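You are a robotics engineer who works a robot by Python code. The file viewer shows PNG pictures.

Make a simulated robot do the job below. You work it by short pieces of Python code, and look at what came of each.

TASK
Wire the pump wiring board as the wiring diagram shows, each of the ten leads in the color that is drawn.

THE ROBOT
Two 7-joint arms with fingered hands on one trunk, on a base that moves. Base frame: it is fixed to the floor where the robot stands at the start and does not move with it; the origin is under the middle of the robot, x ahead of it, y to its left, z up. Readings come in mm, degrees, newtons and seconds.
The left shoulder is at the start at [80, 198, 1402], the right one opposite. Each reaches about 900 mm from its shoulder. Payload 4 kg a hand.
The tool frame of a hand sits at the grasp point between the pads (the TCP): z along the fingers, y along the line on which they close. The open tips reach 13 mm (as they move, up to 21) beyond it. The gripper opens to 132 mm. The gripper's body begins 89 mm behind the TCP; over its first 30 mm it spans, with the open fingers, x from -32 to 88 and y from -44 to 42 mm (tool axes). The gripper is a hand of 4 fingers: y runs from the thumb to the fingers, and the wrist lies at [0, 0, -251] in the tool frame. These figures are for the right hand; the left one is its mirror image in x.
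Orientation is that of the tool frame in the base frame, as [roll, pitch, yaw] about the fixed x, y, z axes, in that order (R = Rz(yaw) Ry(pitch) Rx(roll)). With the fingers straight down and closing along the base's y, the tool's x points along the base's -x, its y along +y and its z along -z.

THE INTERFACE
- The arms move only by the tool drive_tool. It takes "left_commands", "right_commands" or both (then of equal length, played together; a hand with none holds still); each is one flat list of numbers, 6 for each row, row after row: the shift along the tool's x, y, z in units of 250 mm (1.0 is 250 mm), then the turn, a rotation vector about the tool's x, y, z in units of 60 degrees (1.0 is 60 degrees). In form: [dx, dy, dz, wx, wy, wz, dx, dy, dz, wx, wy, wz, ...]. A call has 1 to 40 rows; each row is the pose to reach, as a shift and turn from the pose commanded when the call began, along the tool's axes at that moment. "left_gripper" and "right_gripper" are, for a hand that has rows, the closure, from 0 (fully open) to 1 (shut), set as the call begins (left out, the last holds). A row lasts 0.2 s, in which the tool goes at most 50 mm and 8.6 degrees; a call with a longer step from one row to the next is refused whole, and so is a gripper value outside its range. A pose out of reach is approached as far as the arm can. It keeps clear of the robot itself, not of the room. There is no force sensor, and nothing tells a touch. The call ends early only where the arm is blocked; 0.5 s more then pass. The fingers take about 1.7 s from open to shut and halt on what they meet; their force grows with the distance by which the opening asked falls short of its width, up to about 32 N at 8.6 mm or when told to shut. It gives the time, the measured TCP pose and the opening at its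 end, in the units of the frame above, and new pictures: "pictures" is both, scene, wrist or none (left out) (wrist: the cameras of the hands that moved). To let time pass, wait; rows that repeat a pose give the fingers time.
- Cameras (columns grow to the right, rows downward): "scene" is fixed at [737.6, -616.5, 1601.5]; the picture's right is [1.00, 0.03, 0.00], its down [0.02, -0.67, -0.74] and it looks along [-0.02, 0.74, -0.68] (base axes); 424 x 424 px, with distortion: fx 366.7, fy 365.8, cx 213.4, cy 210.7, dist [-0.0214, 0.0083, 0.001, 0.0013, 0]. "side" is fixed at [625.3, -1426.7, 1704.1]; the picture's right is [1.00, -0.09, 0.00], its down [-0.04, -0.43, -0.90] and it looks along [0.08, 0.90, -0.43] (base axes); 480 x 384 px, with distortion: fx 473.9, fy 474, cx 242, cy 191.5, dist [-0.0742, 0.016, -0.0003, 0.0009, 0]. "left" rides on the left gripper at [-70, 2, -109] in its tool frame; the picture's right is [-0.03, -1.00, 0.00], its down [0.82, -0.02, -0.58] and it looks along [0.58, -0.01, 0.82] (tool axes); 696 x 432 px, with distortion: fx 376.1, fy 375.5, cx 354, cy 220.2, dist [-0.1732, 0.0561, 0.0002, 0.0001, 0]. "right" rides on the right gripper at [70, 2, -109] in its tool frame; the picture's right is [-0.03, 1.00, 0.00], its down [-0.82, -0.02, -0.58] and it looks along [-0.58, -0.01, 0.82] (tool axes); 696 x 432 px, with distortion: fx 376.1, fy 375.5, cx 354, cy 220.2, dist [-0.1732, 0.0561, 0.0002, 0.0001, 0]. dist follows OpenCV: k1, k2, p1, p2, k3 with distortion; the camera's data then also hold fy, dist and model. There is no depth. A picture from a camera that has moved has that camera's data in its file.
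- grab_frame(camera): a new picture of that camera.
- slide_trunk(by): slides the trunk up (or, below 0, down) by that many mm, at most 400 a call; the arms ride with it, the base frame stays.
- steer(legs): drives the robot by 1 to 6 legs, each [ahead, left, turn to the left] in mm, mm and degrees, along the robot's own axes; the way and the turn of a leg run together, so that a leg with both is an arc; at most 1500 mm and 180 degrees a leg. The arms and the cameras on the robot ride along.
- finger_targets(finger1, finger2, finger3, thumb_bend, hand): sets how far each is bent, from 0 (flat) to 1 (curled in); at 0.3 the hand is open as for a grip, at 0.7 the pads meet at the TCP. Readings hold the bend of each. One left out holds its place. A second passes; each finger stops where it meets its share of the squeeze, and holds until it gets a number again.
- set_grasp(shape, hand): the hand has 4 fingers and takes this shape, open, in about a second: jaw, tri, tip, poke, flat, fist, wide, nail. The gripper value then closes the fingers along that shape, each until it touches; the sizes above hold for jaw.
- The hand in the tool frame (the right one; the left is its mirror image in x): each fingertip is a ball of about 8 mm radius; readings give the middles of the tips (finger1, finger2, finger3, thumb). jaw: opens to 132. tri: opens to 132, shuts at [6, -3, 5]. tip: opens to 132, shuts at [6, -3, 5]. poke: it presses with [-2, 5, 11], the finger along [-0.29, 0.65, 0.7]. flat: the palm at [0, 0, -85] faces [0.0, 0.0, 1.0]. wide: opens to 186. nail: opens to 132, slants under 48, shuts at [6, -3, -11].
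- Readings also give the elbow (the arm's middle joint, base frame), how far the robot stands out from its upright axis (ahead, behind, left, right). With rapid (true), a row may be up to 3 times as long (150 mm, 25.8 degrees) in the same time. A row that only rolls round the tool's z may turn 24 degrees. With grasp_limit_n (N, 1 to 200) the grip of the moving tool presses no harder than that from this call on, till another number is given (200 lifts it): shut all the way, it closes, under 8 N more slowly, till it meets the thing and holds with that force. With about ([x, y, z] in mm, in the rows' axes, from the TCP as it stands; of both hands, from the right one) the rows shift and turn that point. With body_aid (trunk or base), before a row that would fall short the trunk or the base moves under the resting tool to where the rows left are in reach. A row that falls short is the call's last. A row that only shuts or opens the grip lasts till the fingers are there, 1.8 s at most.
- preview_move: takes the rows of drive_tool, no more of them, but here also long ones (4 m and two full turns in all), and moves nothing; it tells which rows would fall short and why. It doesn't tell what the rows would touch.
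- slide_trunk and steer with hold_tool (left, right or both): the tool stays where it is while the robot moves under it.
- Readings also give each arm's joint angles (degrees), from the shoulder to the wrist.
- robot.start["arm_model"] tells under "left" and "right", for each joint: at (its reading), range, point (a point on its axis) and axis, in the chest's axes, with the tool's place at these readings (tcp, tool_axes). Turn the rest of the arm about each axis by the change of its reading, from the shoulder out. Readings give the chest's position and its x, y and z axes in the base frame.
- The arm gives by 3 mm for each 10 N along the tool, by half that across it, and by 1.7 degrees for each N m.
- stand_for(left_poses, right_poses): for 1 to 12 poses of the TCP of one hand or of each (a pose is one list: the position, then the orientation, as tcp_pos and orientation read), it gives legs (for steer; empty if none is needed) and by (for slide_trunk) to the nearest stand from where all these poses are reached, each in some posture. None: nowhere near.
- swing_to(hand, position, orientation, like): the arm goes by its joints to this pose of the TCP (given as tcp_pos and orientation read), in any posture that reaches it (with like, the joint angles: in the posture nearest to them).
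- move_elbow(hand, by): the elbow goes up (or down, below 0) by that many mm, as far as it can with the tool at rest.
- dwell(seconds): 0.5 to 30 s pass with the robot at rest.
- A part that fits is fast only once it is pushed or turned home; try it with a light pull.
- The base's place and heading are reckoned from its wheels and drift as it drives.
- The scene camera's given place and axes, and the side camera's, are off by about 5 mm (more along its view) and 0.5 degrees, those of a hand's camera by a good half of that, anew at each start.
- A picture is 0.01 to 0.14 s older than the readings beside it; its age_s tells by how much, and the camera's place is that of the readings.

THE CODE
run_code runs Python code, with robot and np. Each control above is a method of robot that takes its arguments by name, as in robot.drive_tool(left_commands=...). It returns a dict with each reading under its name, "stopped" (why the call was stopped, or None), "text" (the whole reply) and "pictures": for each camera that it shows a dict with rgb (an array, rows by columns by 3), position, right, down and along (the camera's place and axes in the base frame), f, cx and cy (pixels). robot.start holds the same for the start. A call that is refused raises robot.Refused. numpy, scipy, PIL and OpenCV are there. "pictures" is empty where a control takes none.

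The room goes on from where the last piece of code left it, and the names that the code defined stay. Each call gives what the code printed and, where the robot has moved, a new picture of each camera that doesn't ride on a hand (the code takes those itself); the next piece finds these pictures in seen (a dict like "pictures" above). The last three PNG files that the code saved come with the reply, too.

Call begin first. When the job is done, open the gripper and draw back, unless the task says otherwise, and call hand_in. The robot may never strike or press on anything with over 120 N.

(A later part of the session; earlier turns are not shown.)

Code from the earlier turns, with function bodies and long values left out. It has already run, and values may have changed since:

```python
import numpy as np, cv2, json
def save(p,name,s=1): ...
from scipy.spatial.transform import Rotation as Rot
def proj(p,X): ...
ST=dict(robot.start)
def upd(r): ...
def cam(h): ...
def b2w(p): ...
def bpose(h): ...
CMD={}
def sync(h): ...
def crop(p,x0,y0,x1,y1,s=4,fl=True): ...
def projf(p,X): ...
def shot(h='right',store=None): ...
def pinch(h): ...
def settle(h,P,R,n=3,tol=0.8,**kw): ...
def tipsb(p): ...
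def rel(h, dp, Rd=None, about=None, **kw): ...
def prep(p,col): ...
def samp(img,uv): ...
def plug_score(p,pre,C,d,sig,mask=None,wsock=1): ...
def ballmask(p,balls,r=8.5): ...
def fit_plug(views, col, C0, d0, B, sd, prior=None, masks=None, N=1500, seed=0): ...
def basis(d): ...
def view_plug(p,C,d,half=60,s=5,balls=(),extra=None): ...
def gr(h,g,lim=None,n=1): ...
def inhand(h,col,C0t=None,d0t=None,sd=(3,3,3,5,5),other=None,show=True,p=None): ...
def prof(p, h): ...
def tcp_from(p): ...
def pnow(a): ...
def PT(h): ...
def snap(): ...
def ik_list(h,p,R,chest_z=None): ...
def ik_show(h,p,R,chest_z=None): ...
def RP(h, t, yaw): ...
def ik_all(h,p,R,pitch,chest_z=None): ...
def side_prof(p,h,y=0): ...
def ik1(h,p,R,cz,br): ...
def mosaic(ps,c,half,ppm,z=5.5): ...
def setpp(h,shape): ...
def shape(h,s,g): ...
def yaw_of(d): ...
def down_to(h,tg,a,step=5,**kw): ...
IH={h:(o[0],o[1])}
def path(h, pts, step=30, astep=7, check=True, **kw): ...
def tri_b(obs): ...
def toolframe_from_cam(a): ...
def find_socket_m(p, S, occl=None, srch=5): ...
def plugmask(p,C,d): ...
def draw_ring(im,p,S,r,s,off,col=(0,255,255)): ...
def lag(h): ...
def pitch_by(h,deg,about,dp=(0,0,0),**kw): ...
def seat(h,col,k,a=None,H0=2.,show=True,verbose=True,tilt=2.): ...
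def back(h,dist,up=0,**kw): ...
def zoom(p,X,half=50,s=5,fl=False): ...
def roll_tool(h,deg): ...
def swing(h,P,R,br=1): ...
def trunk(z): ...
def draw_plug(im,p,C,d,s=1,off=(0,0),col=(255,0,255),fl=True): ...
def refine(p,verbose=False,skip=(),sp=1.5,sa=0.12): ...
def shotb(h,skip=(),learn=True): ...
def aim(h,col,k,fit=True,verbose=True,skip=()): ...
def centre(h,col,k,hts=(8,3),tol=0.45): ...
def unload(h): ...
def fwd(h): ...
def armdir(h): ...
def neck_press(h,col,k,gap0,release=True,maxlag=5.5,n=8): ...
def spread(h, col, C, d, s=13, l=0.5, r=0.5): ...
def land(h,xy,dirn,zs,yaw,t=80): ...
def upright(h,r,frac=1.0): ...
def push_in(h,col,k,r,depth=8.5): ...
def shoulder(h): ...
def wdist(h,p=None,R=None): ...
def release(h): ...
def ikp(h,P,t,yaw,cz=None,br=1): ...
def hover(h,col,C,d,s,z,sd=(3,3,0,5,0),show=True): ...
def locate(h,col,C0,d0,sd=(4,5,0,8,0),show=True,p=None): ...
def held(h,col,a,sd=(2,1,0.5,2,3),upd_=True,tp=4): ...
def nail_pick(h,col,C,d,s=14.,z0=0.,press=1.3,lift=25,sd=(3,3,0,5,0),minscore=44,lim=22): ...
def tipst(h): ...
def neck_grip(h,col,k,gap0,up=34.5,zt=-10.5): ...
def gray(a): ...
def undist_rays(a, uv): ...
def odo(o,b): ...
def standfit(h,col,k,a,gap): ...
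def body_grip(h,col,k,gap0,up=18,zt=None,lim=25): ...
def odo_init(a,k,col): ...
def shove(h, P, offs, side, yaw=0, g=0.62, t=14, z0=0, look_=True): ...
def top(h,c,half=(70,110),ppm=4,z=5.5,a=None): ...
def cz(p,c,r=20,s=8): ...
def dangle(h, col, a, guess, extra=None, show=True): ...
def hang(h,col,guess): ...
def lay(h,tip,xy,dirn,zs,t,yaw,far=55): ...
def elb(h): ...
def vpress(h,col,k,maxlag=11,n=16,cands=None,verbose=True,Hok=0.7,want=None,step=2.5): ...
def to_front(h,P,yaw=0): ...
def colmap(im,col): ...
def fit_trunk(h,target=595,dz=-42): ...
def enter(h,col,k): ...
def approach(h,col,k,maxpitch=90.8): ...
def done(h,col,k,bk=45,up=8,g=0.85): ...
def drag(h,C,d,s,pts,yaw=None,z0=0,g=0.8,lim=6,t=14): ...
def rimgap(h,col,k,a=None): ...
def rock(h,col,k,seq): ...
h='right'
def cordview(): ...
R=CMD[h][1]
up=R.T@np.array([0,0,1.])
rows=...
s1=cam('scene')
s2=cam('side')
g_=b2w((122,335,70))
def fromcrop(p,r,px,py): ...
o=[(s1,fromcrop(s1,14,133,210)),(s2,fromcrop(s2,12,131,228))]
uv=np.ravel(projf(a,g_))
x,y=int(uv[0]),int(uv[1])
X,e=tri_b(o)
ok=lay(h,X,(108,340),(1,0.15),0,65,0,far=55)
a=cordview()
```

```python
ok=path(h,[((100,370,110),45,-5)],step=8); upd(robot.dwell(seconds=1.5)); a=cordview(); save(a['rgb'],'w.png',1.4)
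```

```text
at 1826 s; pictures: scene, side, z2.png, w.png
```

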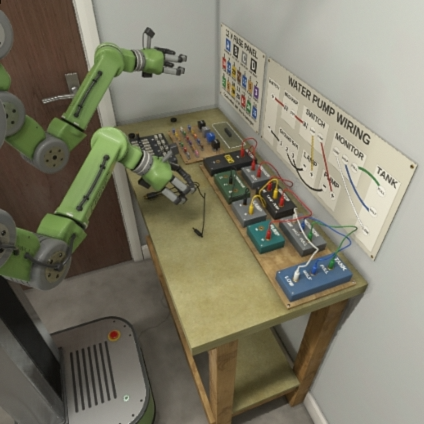

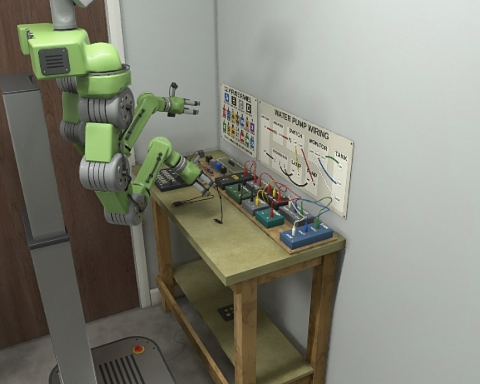

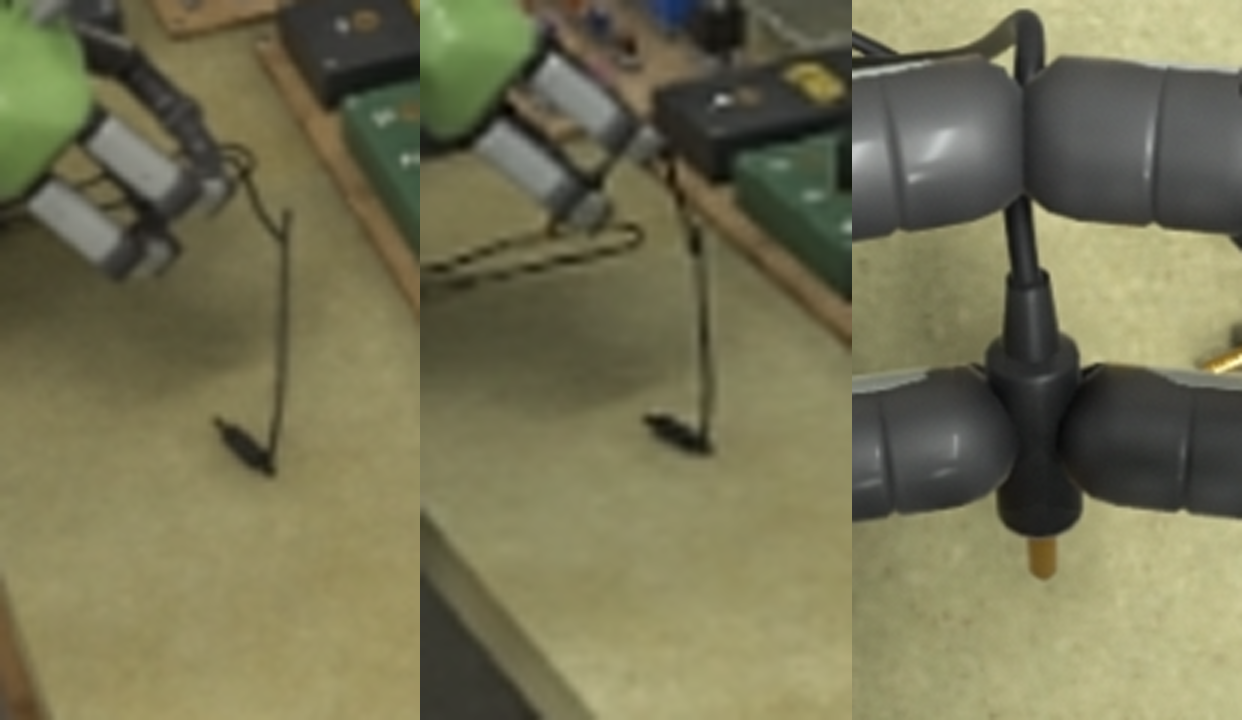

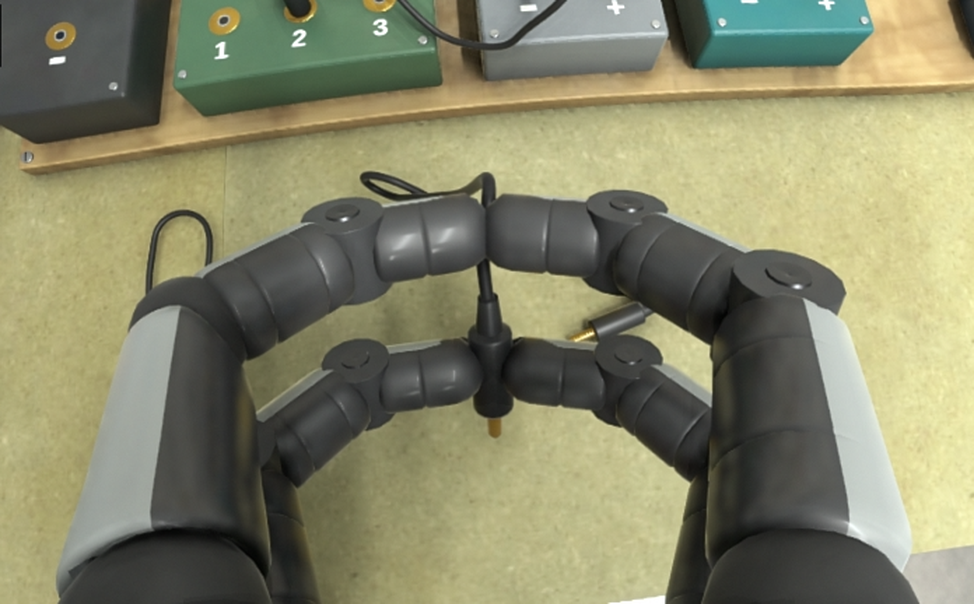

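```python
ok=path(h,[((150,350,85),30,5),((165,315,45),12,40)],step=10); upd(robot.dwell(seconds=1)); a=shot(h); save(a['rgb'],'w.png',1.4); print(ok,ST[h+'_joint angles'])
s1=cam('scene'); save(cv2.resize(s1['rgb'][150:270,150:270],None,fx=6,fy=6,interpolation=cv2.INTER_CUBIC),'z2.png')
```

```text
True [-22.1, 0.4, 37.0, 65.2, 148.1, 110.8, -143.6]
at 1830 s; pictures: scene, side, w.png, z2.png
```

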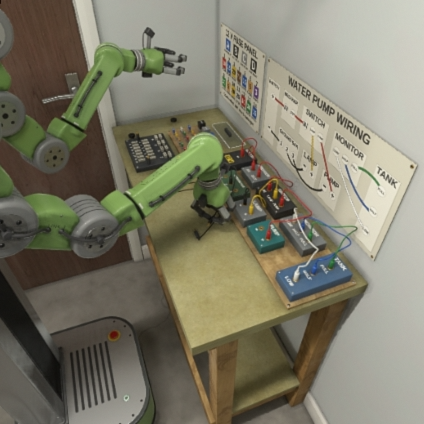

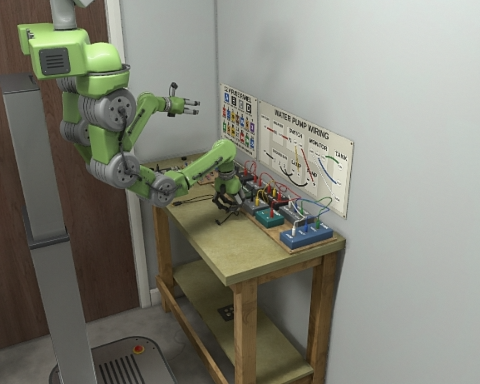

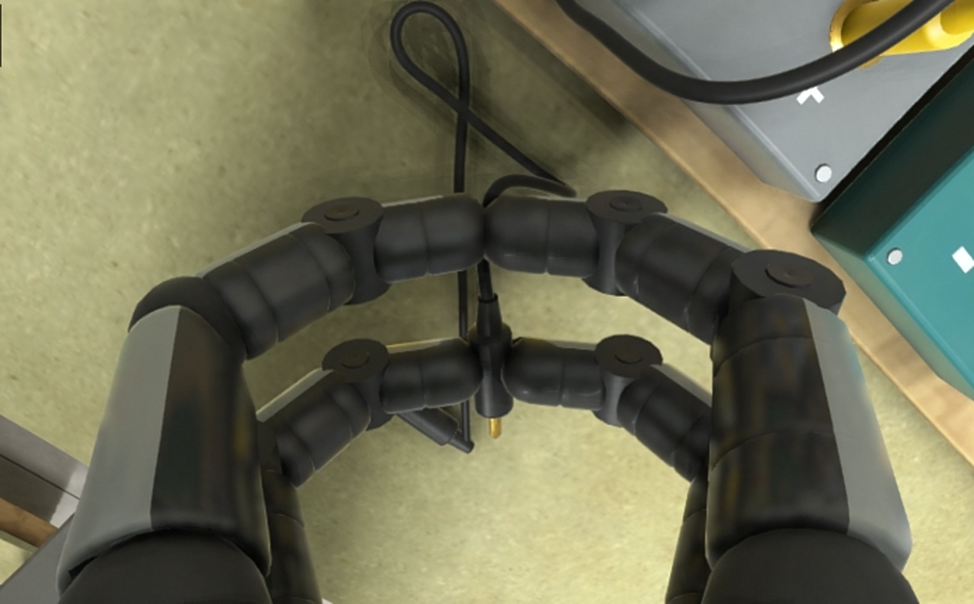

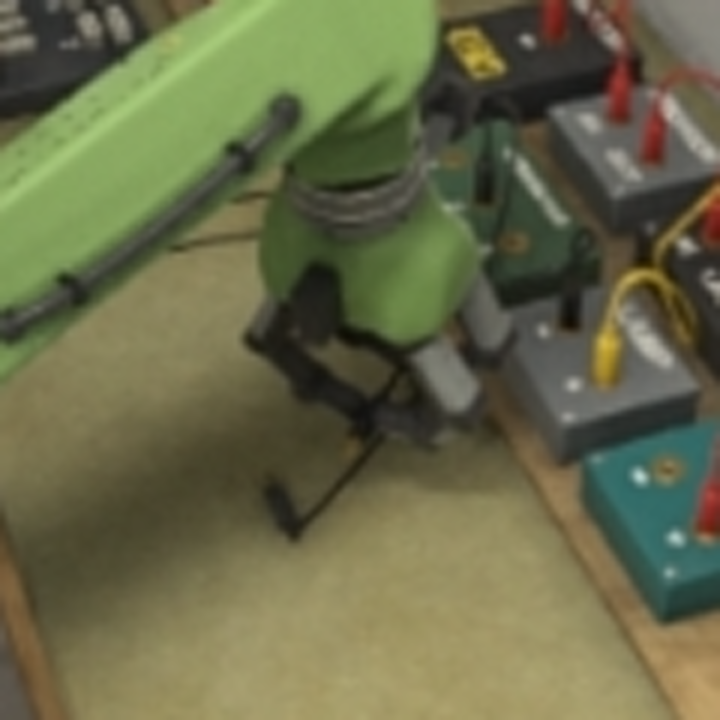

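```python
ok=path(h,[((135,305,36),10,42),((100,335,32),10,28),((72,385,32),10,5)],step=7); upd(robot.dwell(seconds=1)); a=shot(h); save(a['rgb'],'w.png',1.4); print(ok,ST[h+'_joint angles'])
s1=cam('scene'); save(cv2.resize(s1['rgb'][150:270,150:270],None,fx=6,fy=6,interpolation=cv2.INTER_CUBIC),'z2.png')
```

```text
True [-39.2, -5.6, 35.9, 72.7, 135.7, 116.0, -96.4]
at 1836 s; pictures: scene, side, w.png, z2.png
```

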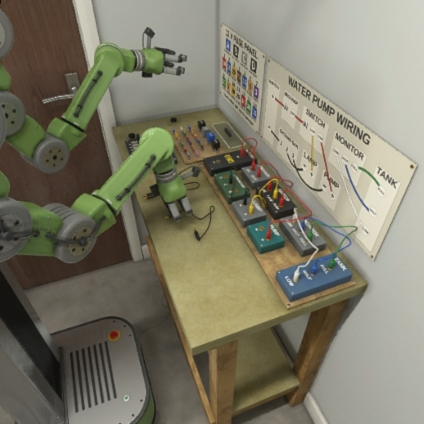

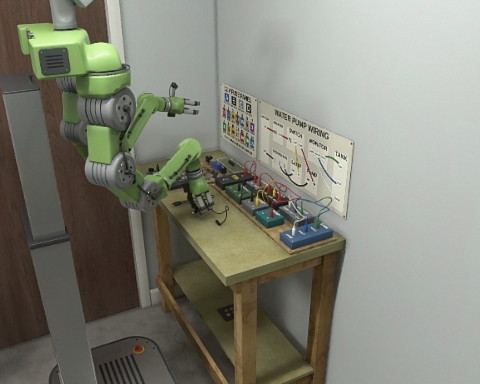

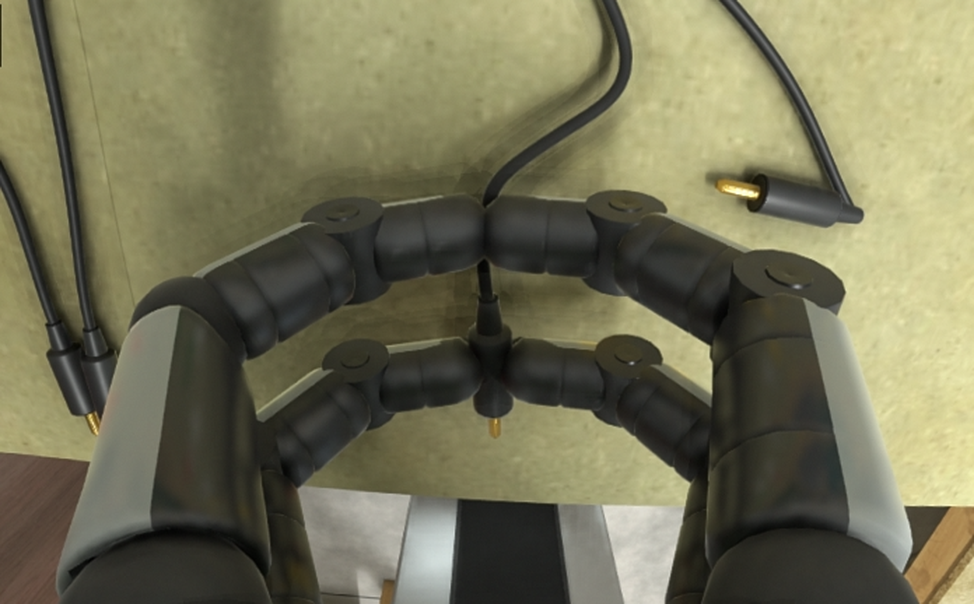

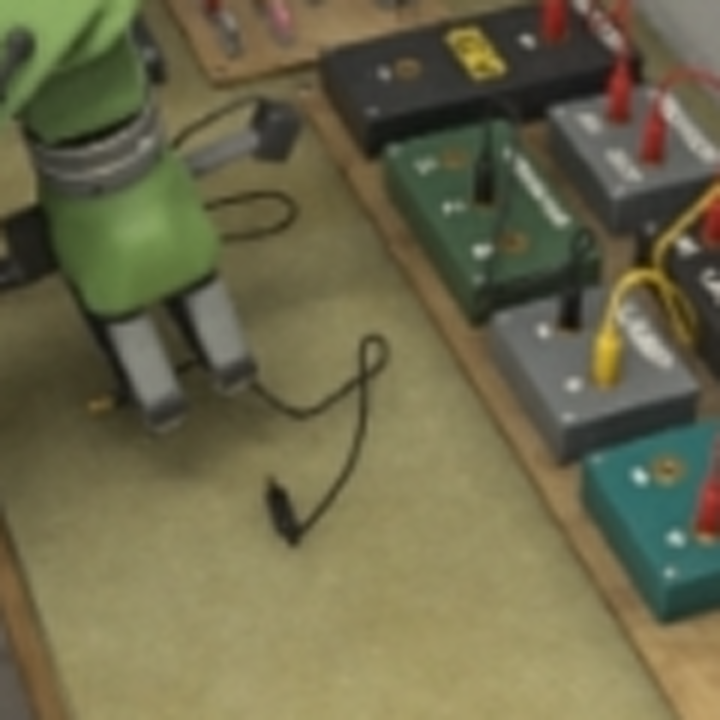

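```python
ok=path(h,[((80,395,45),32,0)],step=7); upd(robot.dwell(seconds=0.5)); a=shot(h); save(a['rgb'],'w.png',1.4); print(ok,ST[h+'_joint angles'])
s1=cam('scene'); s2=cam('side'); save(np.hstack([cv2.resize(s1['rgb'][180:250,175:235],None,fx=9,fy=9,interpolation=cv2.INTER_CUBIC),cv2.resize(s2['rgb'][180:233,190:245],(654,630),interpolation=cv2.INTER_CUBIC)]),'z2.png')
```

```text
True [-48.6, -13.6, 32.3, 84.8, 127.1, 97.7, -73.0]
at 1837 s; pictures: scene, side, w.png, z2.png
```

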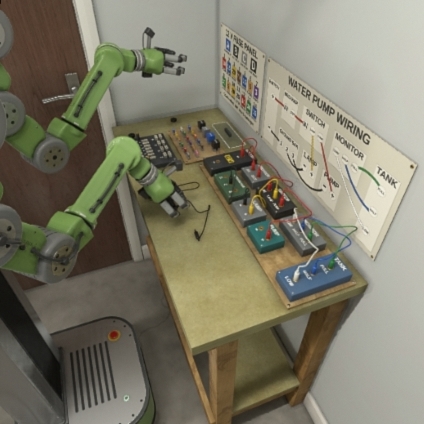

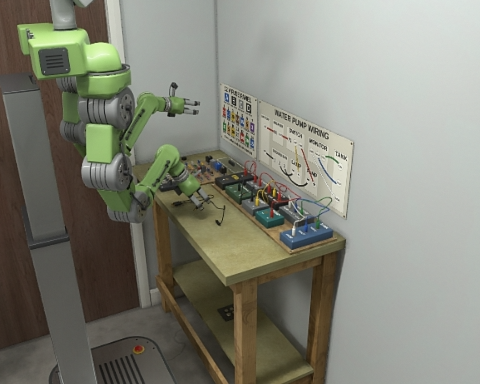

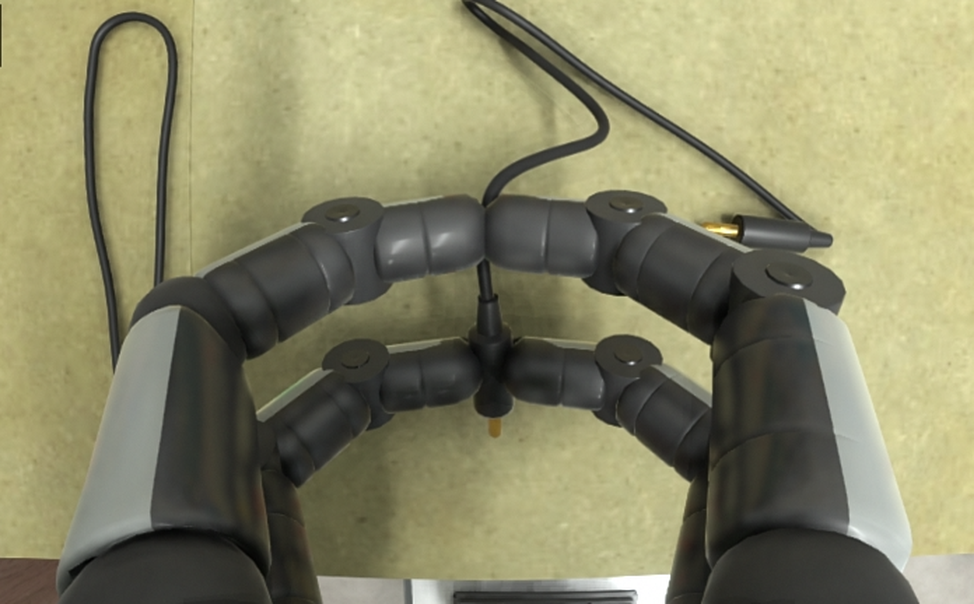

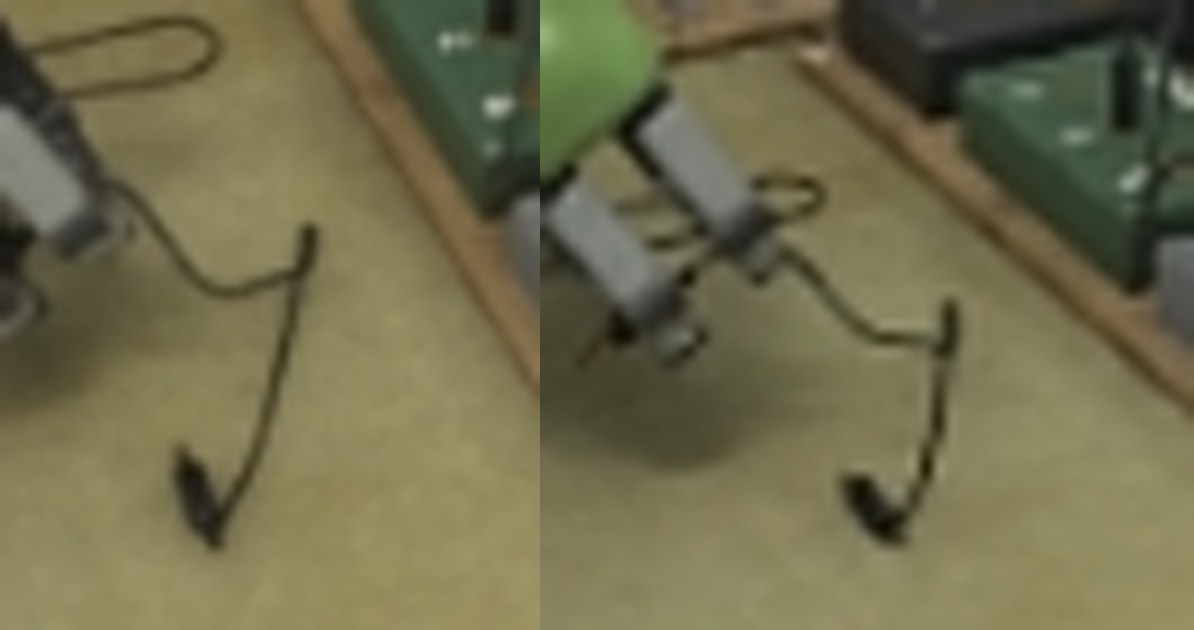

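```python
ok=path(h,[((70,415,26),14,-10),((45,440,24),12,-20),((5,445,26),14,-20)],step=7); upd(robot.dwell(seconds=0.5)); a=shot(h); save(a['rgb'],'w.png',1.4); print(ok,ST[h+'_joint angles'])
s1=cam('scene'); s2=cam('side'); save(np.hstack([cv2.resize(s1['rgb'][180:250,155:225],None,fx=9,fy=9,interpolation=cv2.INTER_CUBIC),cv2.resize(s2['rgb'][180:233,180:235],(654,630),interpolation=cv2.INTER_CUBIC)]),'z2.png')
```

```text
True [-54.7, -4.8, 33.3, 73.6, 124.7, 121.4, -60.0]
at 1842 s; pictures: scene, side, w.png, z2.png
```

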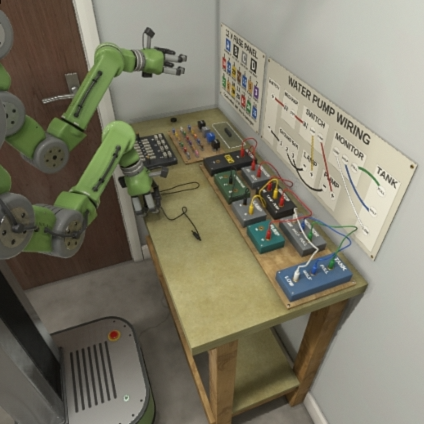

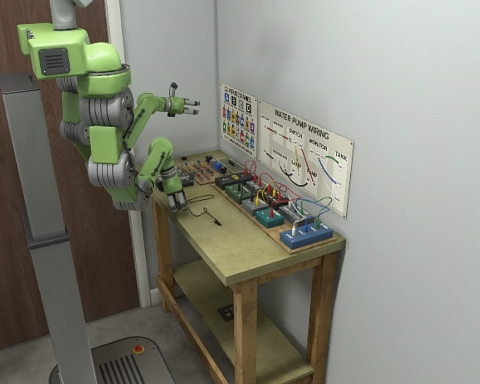

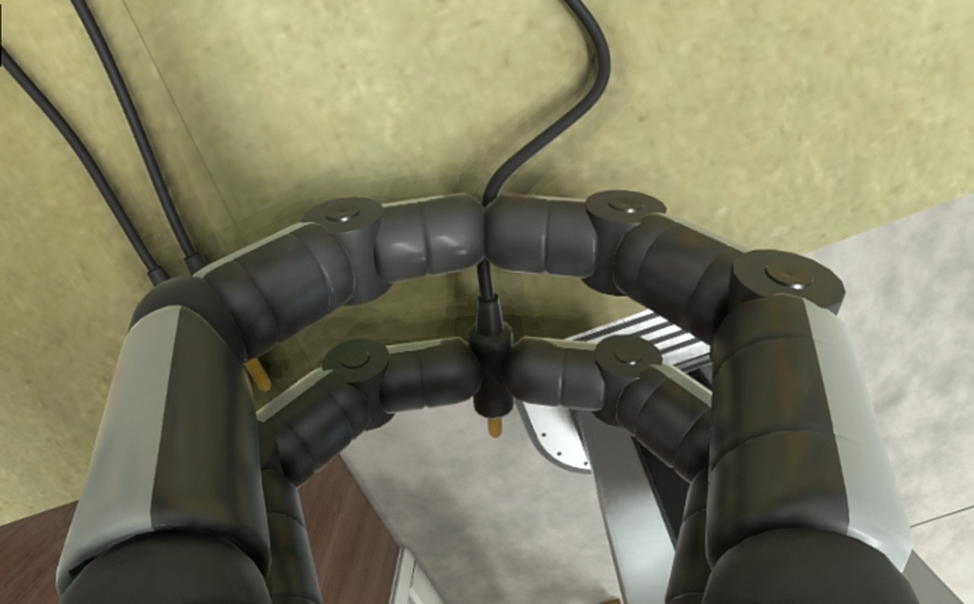

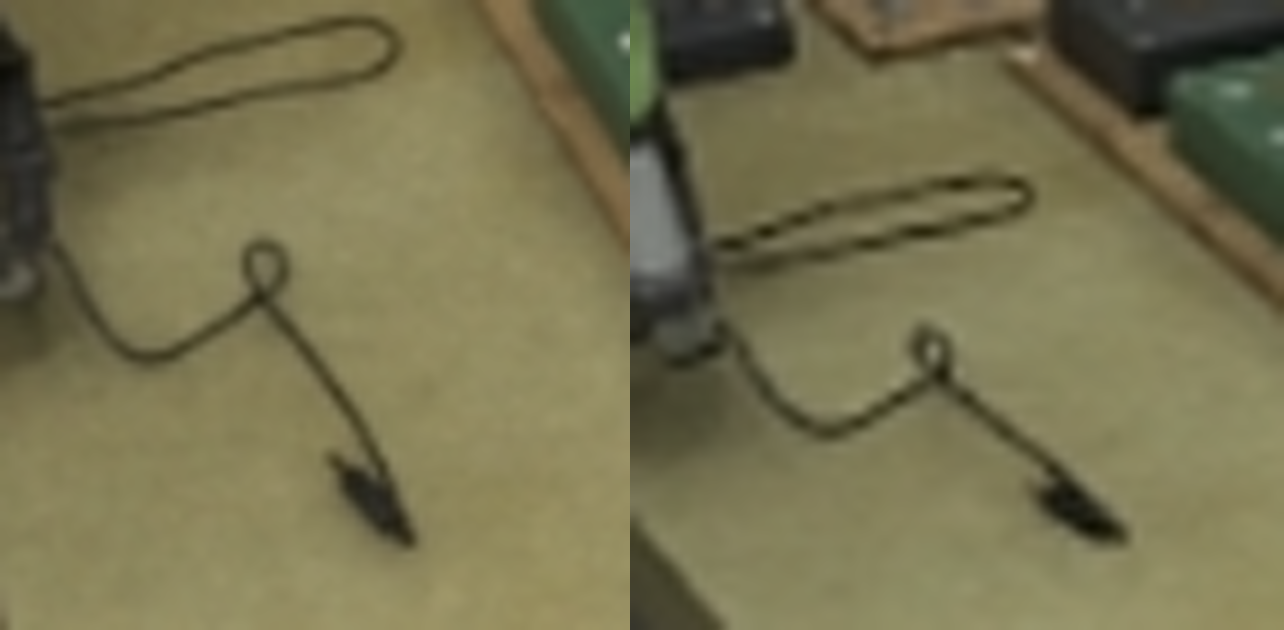

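```python
ok=path(h,[((60,410,70),25,-15),((130,385,115),55,-5),((190,385,125),78,8)],step=14); print(ok,ST[h+'_joint angles'],elb(h),wdist(h))
a=shot(h); save(a['rgb'],'w.png',1.4)
```

```text
True [-44.7, -15.0, 21.4, 87.8, 102.5, 45.7, -33.8] [-260.41  136.39  207.1 ] 466.63211886443247
at 1846 s; pictures: scene, side, w.png
```

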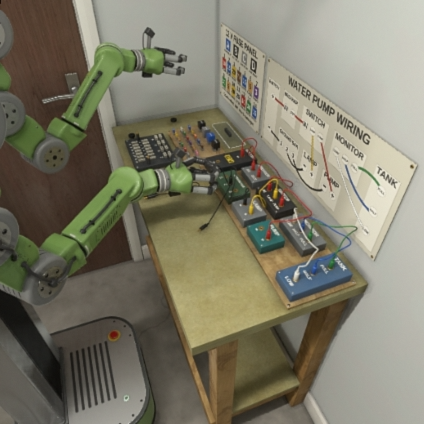

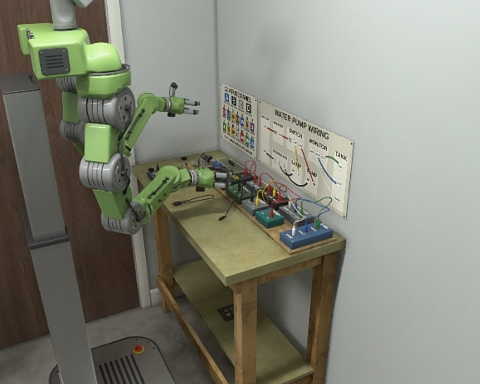

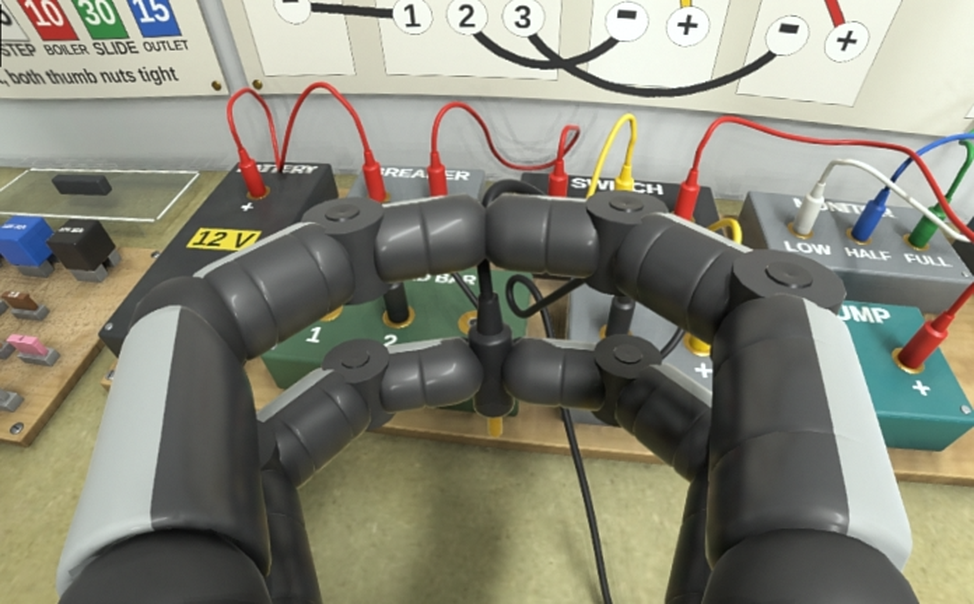

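```python
ok=path(h,[((235,398,112),88,17)],step=10); fit_trunk(h,dz=-38)
r=aim(h,'black','G3'); save(r['a']['rgb'],'w.png',1.4); save(np.hstack([r['im'],r['raw']]),'aim.png'); print(IH[h])
```

```text
chest 1416.8 wd 547 [-36.4, 0.6, 2.6, 75.3, 57.4, 24.3, 22.6] [-229.96  158.23  233.9 ]
socket not seen well 0.1709103286266327
Ct [-34.     0.59  -7.33] tilt [-9.48 -4.21] sc 45 | n 0 [0.15 0.65 0.07] off [0. 0.] err 0.171 | tip-sock [-40.29  -7.83  43.71]
(array([-34.  ,   0.59,  -7.33]), array([-0.99,  0.02, -0.15]))
at 1850 s; pictures: scene, side, w.png, aim.png
```

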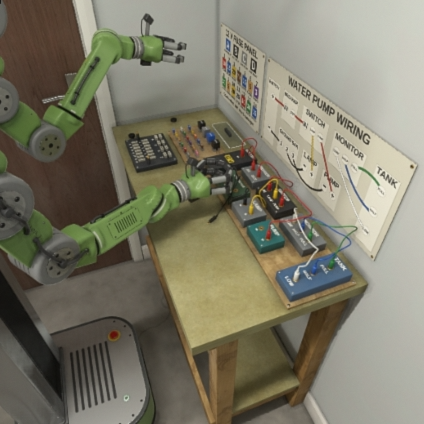

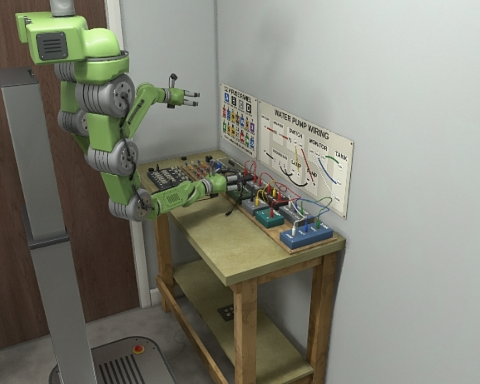

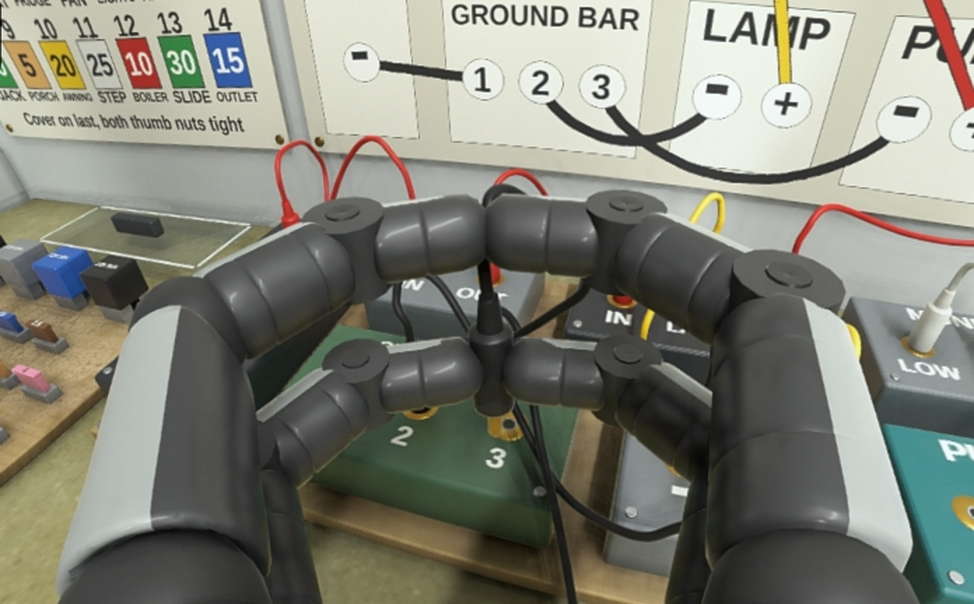

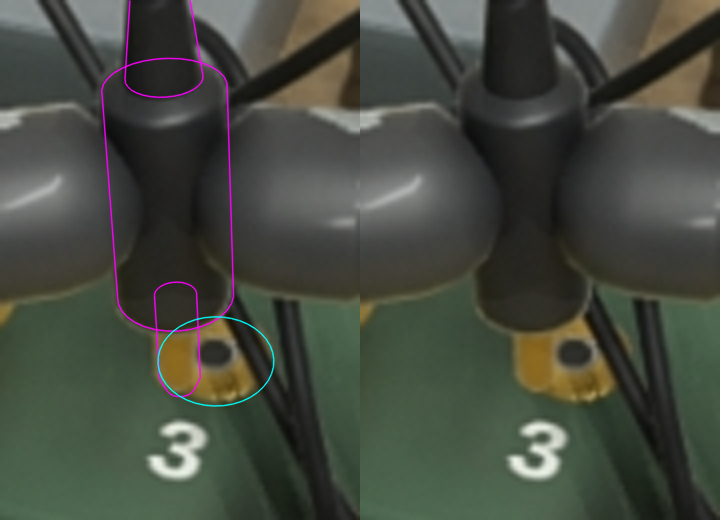

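```python
upd(robot.slide_trunk(by=-35.,hold_tool=h)); sync('left'); sync('right')
R=bpose(h)[1]; f=R[:,2]*[1,1,0]; f/=np.linalg.norm(f); l=np.cross([0,0,1],f)
rel(h,[0,0,0],Rot.from_rotvec(-l*np.radians(2.8)+f*np.radians(1.0)).as_matrix(),about=IH[h][0]+12*IH[h][1])
r=aim(h,'black','G3',fit=False)
rel(h,r['S']+[0,0,22]-r['tip'],step=7); r=aim(h,'black','G3')
save(r['a']['rgb'],'w.png',1.4); save(np.hstack([r['im'],r['raw']]),'aim.png'); print(IH[h],ST[h+'_joint angles'],elb(h),wdist(h),bpose(h))
```

```text
socket not seen well 0.13263477385044098
Ct [-34.     0.59  -7.33] tilt [-7.08 -2.37] sc 0 | n 0 [0.15 0.65 0.07] off [0. 0.] err 0.133 | tip-sock [-40.91  -7.63  43.42]
socket not seen well 0.12952326238155365
Ct [-33.93   0.27  -7.14] tilt [-6.58 -2.09] sc 45 | n 0 [0.15 0.65 0.07] off [0. 0.] err 0.130 | tip-sock [ 1.04  0.67 21.87]
(array([-33.93,   0.27,  -7.14]), array([-0.99,  0.02, -0.14])) [-33.8, 10.7, -4.7, 71.6, 44.4, 24.3, 36.0] [-197.7   176.37  203.6 ] 571.7805847669089 (array([286.64, 409.88, 108.  ]), array([[-0.01,  0.29,  0.96],
       [-0.02, -0.96,  0.29],
       [ 1.  , -0.02,  0.02]]))
at 1853 s; pictures: scene, side, w.png, aim.png
```

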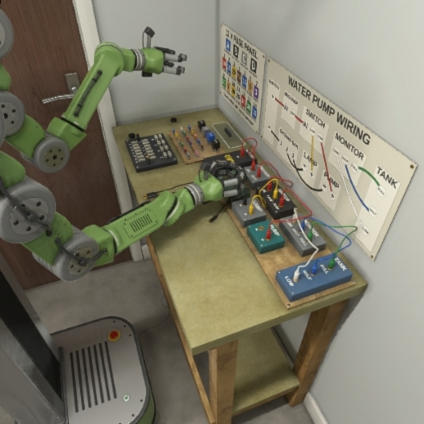

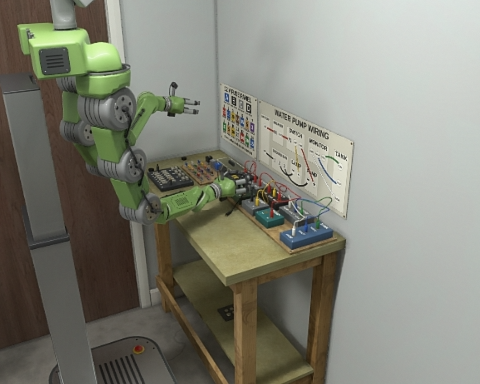

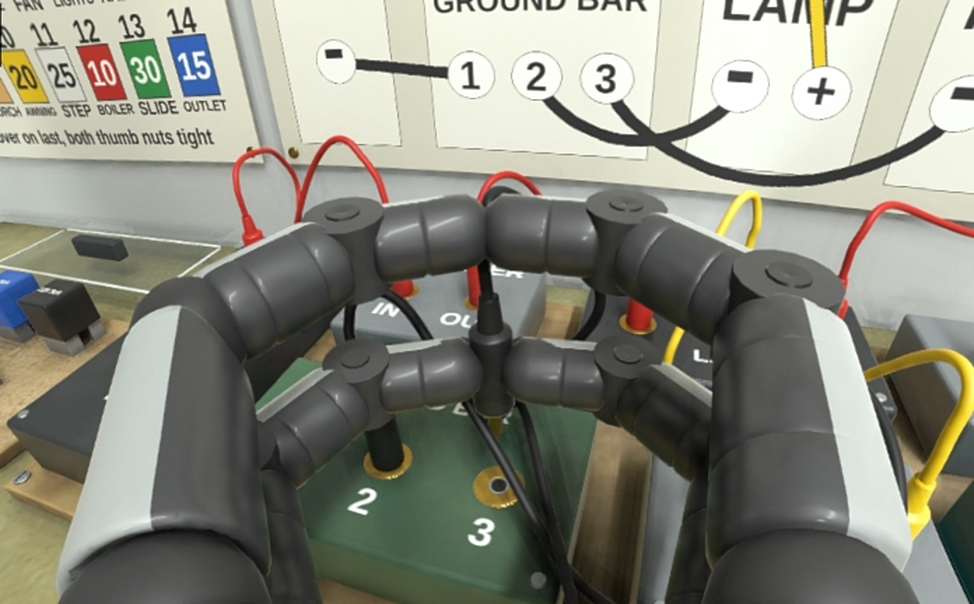

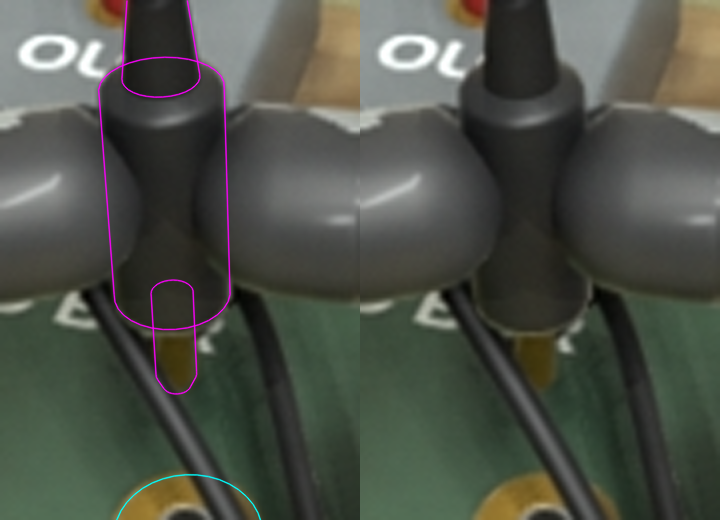

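```python
rel(h,[0,0,20],step=8); back(h,36,0,step=10); rel(h,[0,0,-34],step=7)
r=aim(h,'black','G3',fit=False); w0=r['a']['rgb']
back(h,-33,0,step=5); r=aim(h,'black','G3',fit=False)
save(np.vstack([w0[100:],r['a']['rgb'][100:]]),'w.png',1.3); save(np.hstack([r['im'],r['raw']]),'aim.png')
```

```text
socket not seen well 9
Ct [-33.93   0.27  -7.14] tilt [-6.53 -2.06] sc 0 | n 1 [0.15 0.65 0.07] off [0. 0.] err 9.000 | tip-sock [-34.25 -10.72   8.28]
Ct [-33.93   0.27  -7.14] tilt [-6.68 -2.09] sc 0 | n 1 [0.15 0.65 0.07] off [0.78 0.37] err 0.014 | tip-sock [-3.17 -1.7   9.01]
at 1860 s; pictures: scene, side, w.png, aim.png
```

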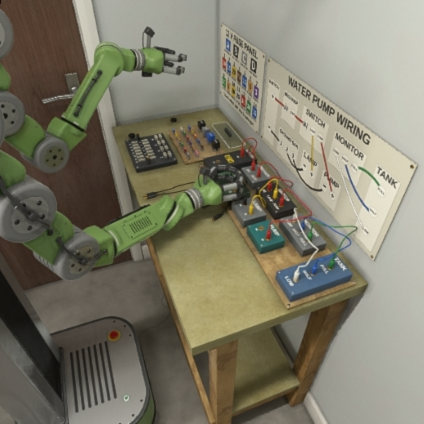

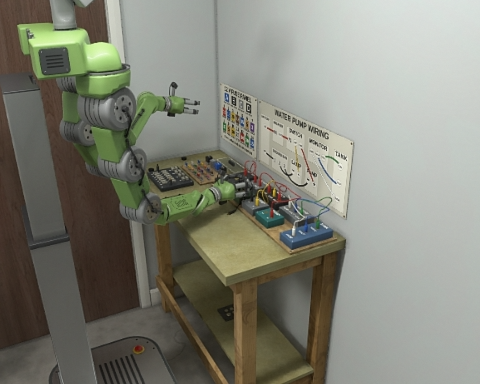

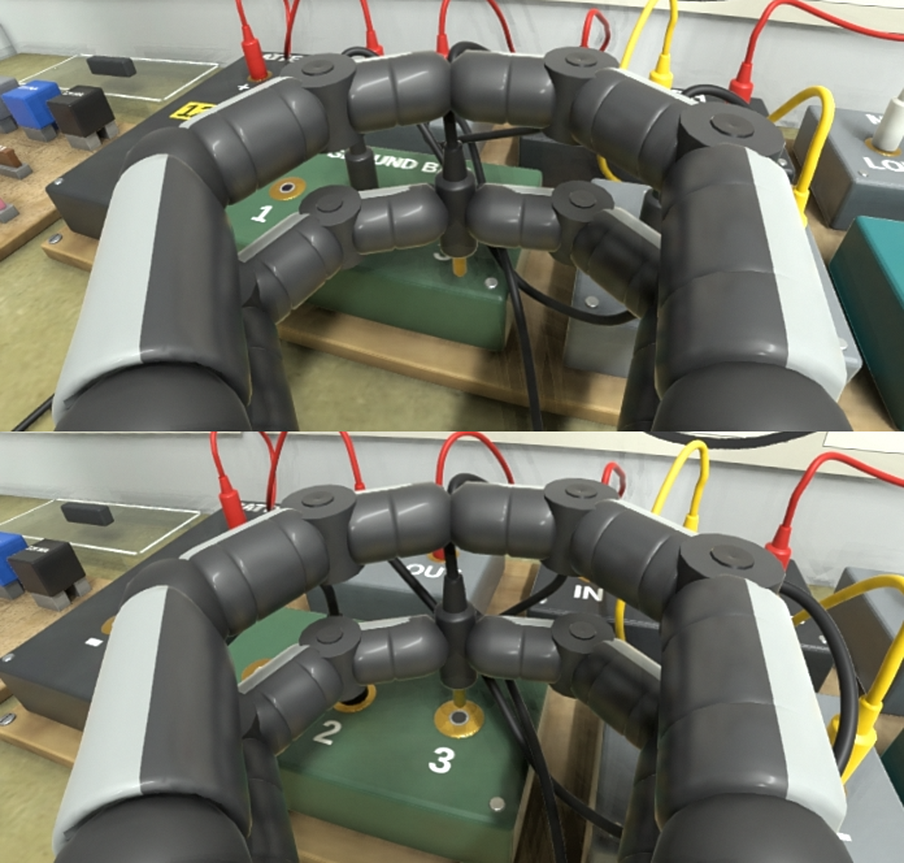

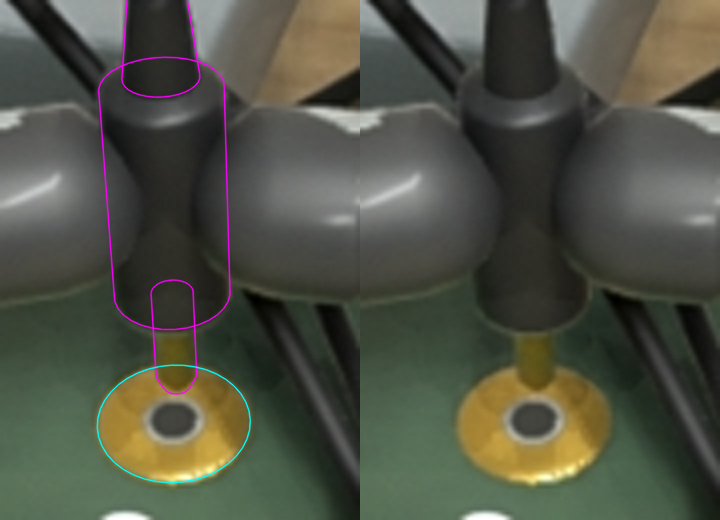

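```python
r=aim(h,'black','G3'); rel(h,r['S']+[0,0,7]-r['tip'],step=5); r=aim(h,'black','G3',fit=False)
H=enter(h,'black','G3'); print(H); a=shot(h); save(a['rgb'],'w.png',1.3)
```

```text
Ct [-34.36   0.29  -8.25] tilt [-10.15  -3.02] sc 41 | n 1 [0.15 0.65 0.07] off [0.47 0.22] err 0.014 | tip-sock [-4.35 -2.19  8.69]
Ct [-34.36   0.29  -8.25] tilt [-10.04  -3.03] sc 0 | n 1 [0.15 0.65 0.07] off [-0.68 -0.13] err 0.009 | tip-sock [1.11 0.69 5.36]
Ct [-34.36   0.29  -8.25] tilt [-10.07  -3.  ] sc 0 | n 1 [0.15 0.65 0.07] off [ 0.35 -0.78] err 0.014 | tip-sock [-1.06 -0.65  4.64]
lag [ 1.39 -0.66  2.24] tip-sock [-0.8  -0.01 -2.58] [-0.08 -0.06 -4.44] H 10.0
after entry [-0.08 -0.06 -4.43]
9.98127179022502
at 1863 s; pictures: scene, side, push.png, w.png
```

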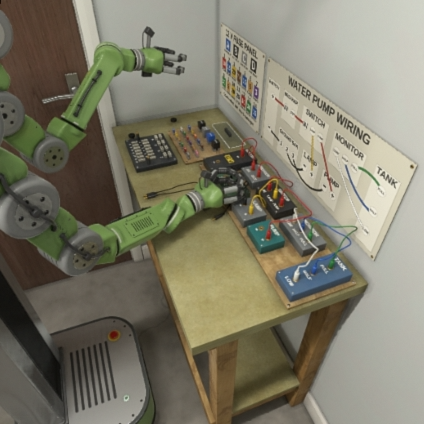

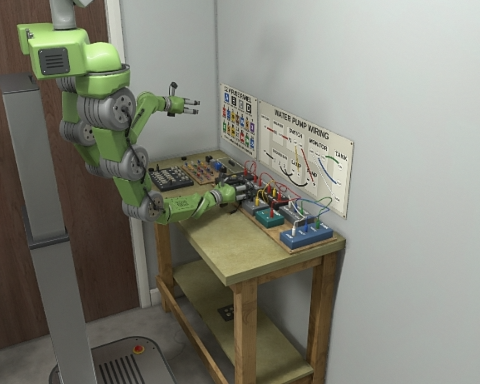

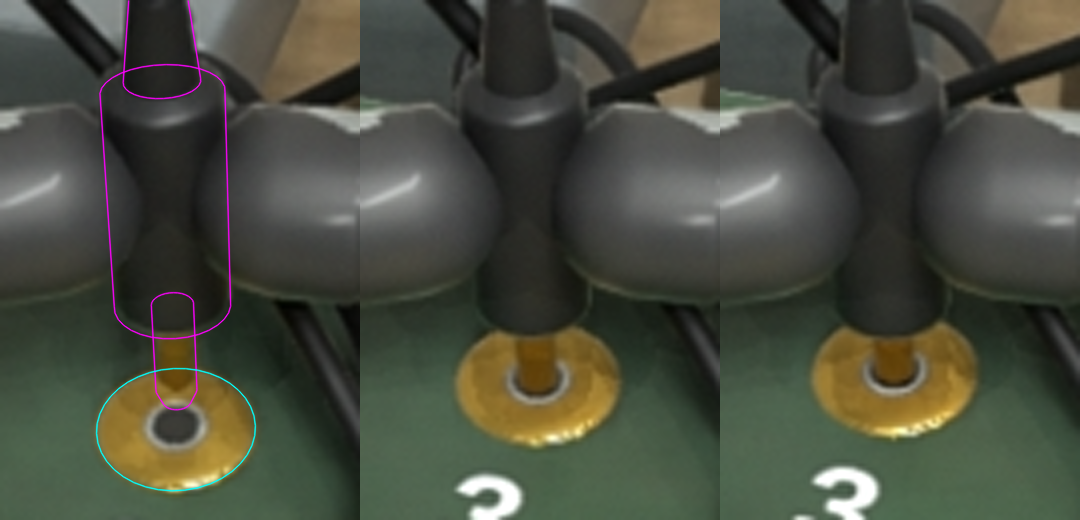

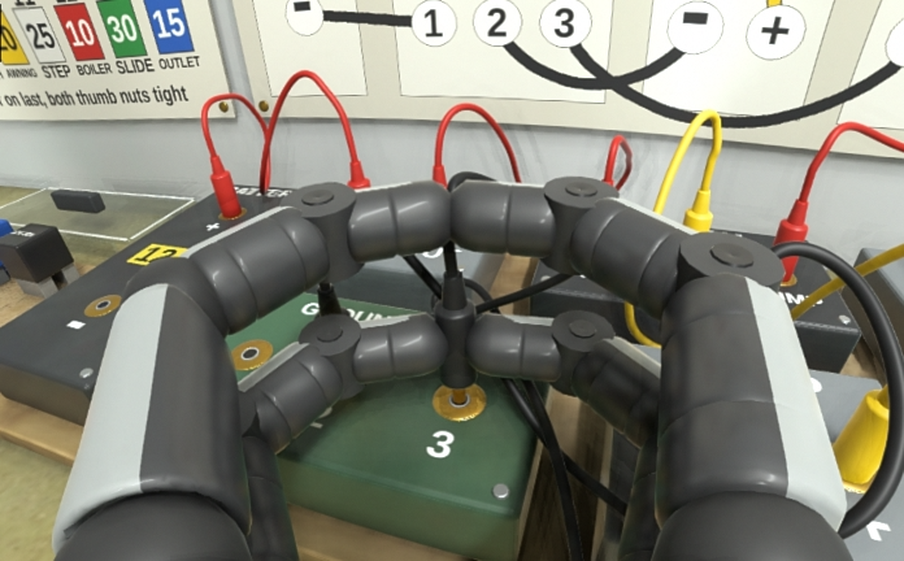

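```python
back(h,2.2,-2.0,step=1.0,tol=10)
a=shotb(h,skip=('G3',),learn=False); C,d,s,S=standfit(h,'black','G3',a,8); pp,RR=toolframe_from_cam(a)
print(C-S,np.degrees(d[:2]),s, RR.T@(C-pp), RR.T@d, rimgap(h,'black','G3',a)[0],lag(h))
im=crop(a,300,190,410,340,5,False); raw=im.copy(); draw_plug(im,a,C,d,5,(300,190),fl=False); save(np.hstack([im,raw]),'aim.png')
```

```text
[-0.06  0.17  8.48] [ 0.23 -0.91] 40.880888248870924 [-31.37   0.21  -9.25] [-1.    0.04 -0.02] 7.7900294272199595 (array([1.99, 0.18, 2.42]), array([ 0.07, -0.17, -0.12]))
at 1864 s; pictures: scene, side, aim.png
```

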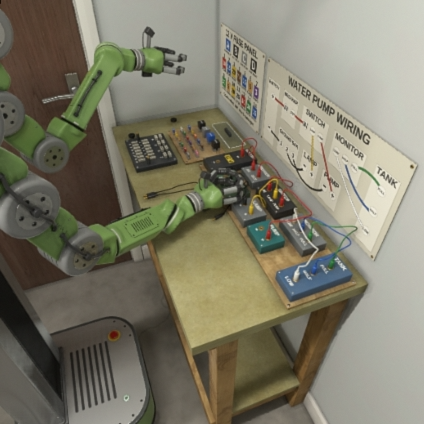

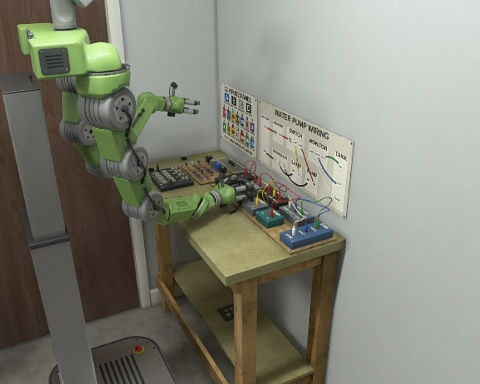

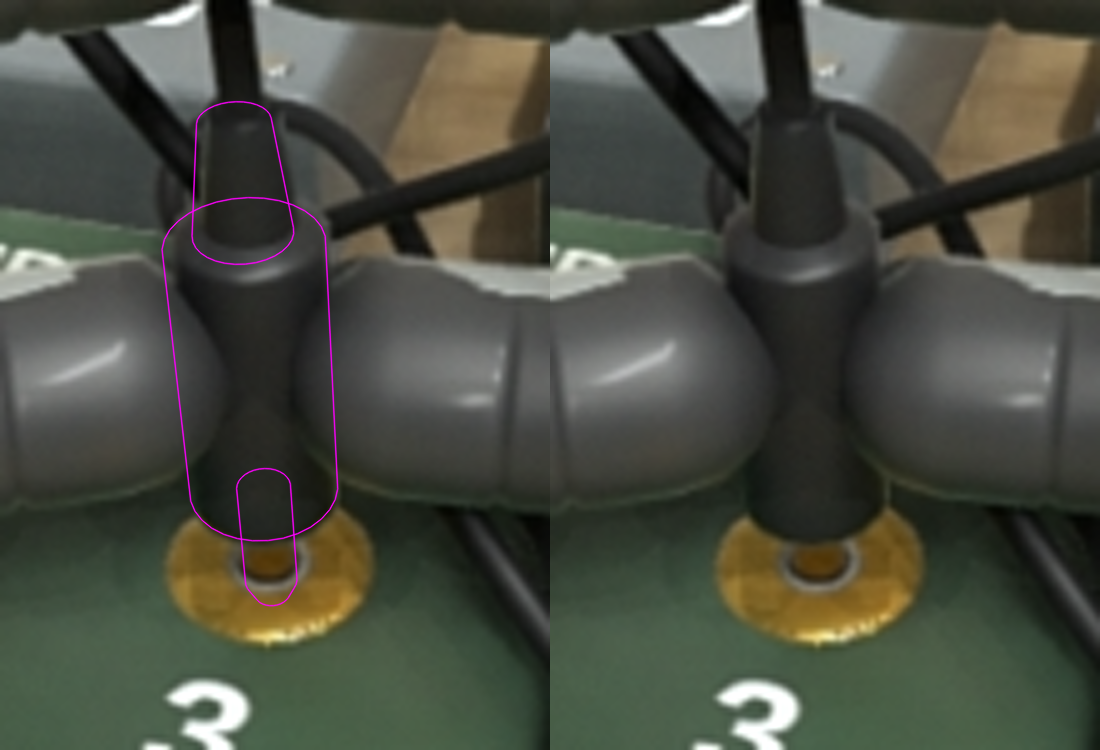

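```python
back(h,0.8,-0.5,step=1.0,tol=10)
vpress(h,'black','G3',Hok=1.0,g0=8.0)
```

```text
stand gap 8.4 lean [0.13 0.44] sc 41 H0 7.8
down/load: 1.1/1.4(-0.3,0.2)H6.4 2.3/2.7(-1.3,0.5)H5.1 3.0/4.5(-0.8,0.4)H4.7 7.1/2.9(-0.7,-0.1)H1.0 7.5/5.0(-0.5,-0.1)H1.2 7.5/7.5(-0.5,-0.2)H1.0 7.9/9.6(-0.2,-0.1)H0.9 7.9/8.6(-0.2,-0.2)H0.9 (72, 12)
at 1872 s; pictures: scene, side, w.png, press.png
```

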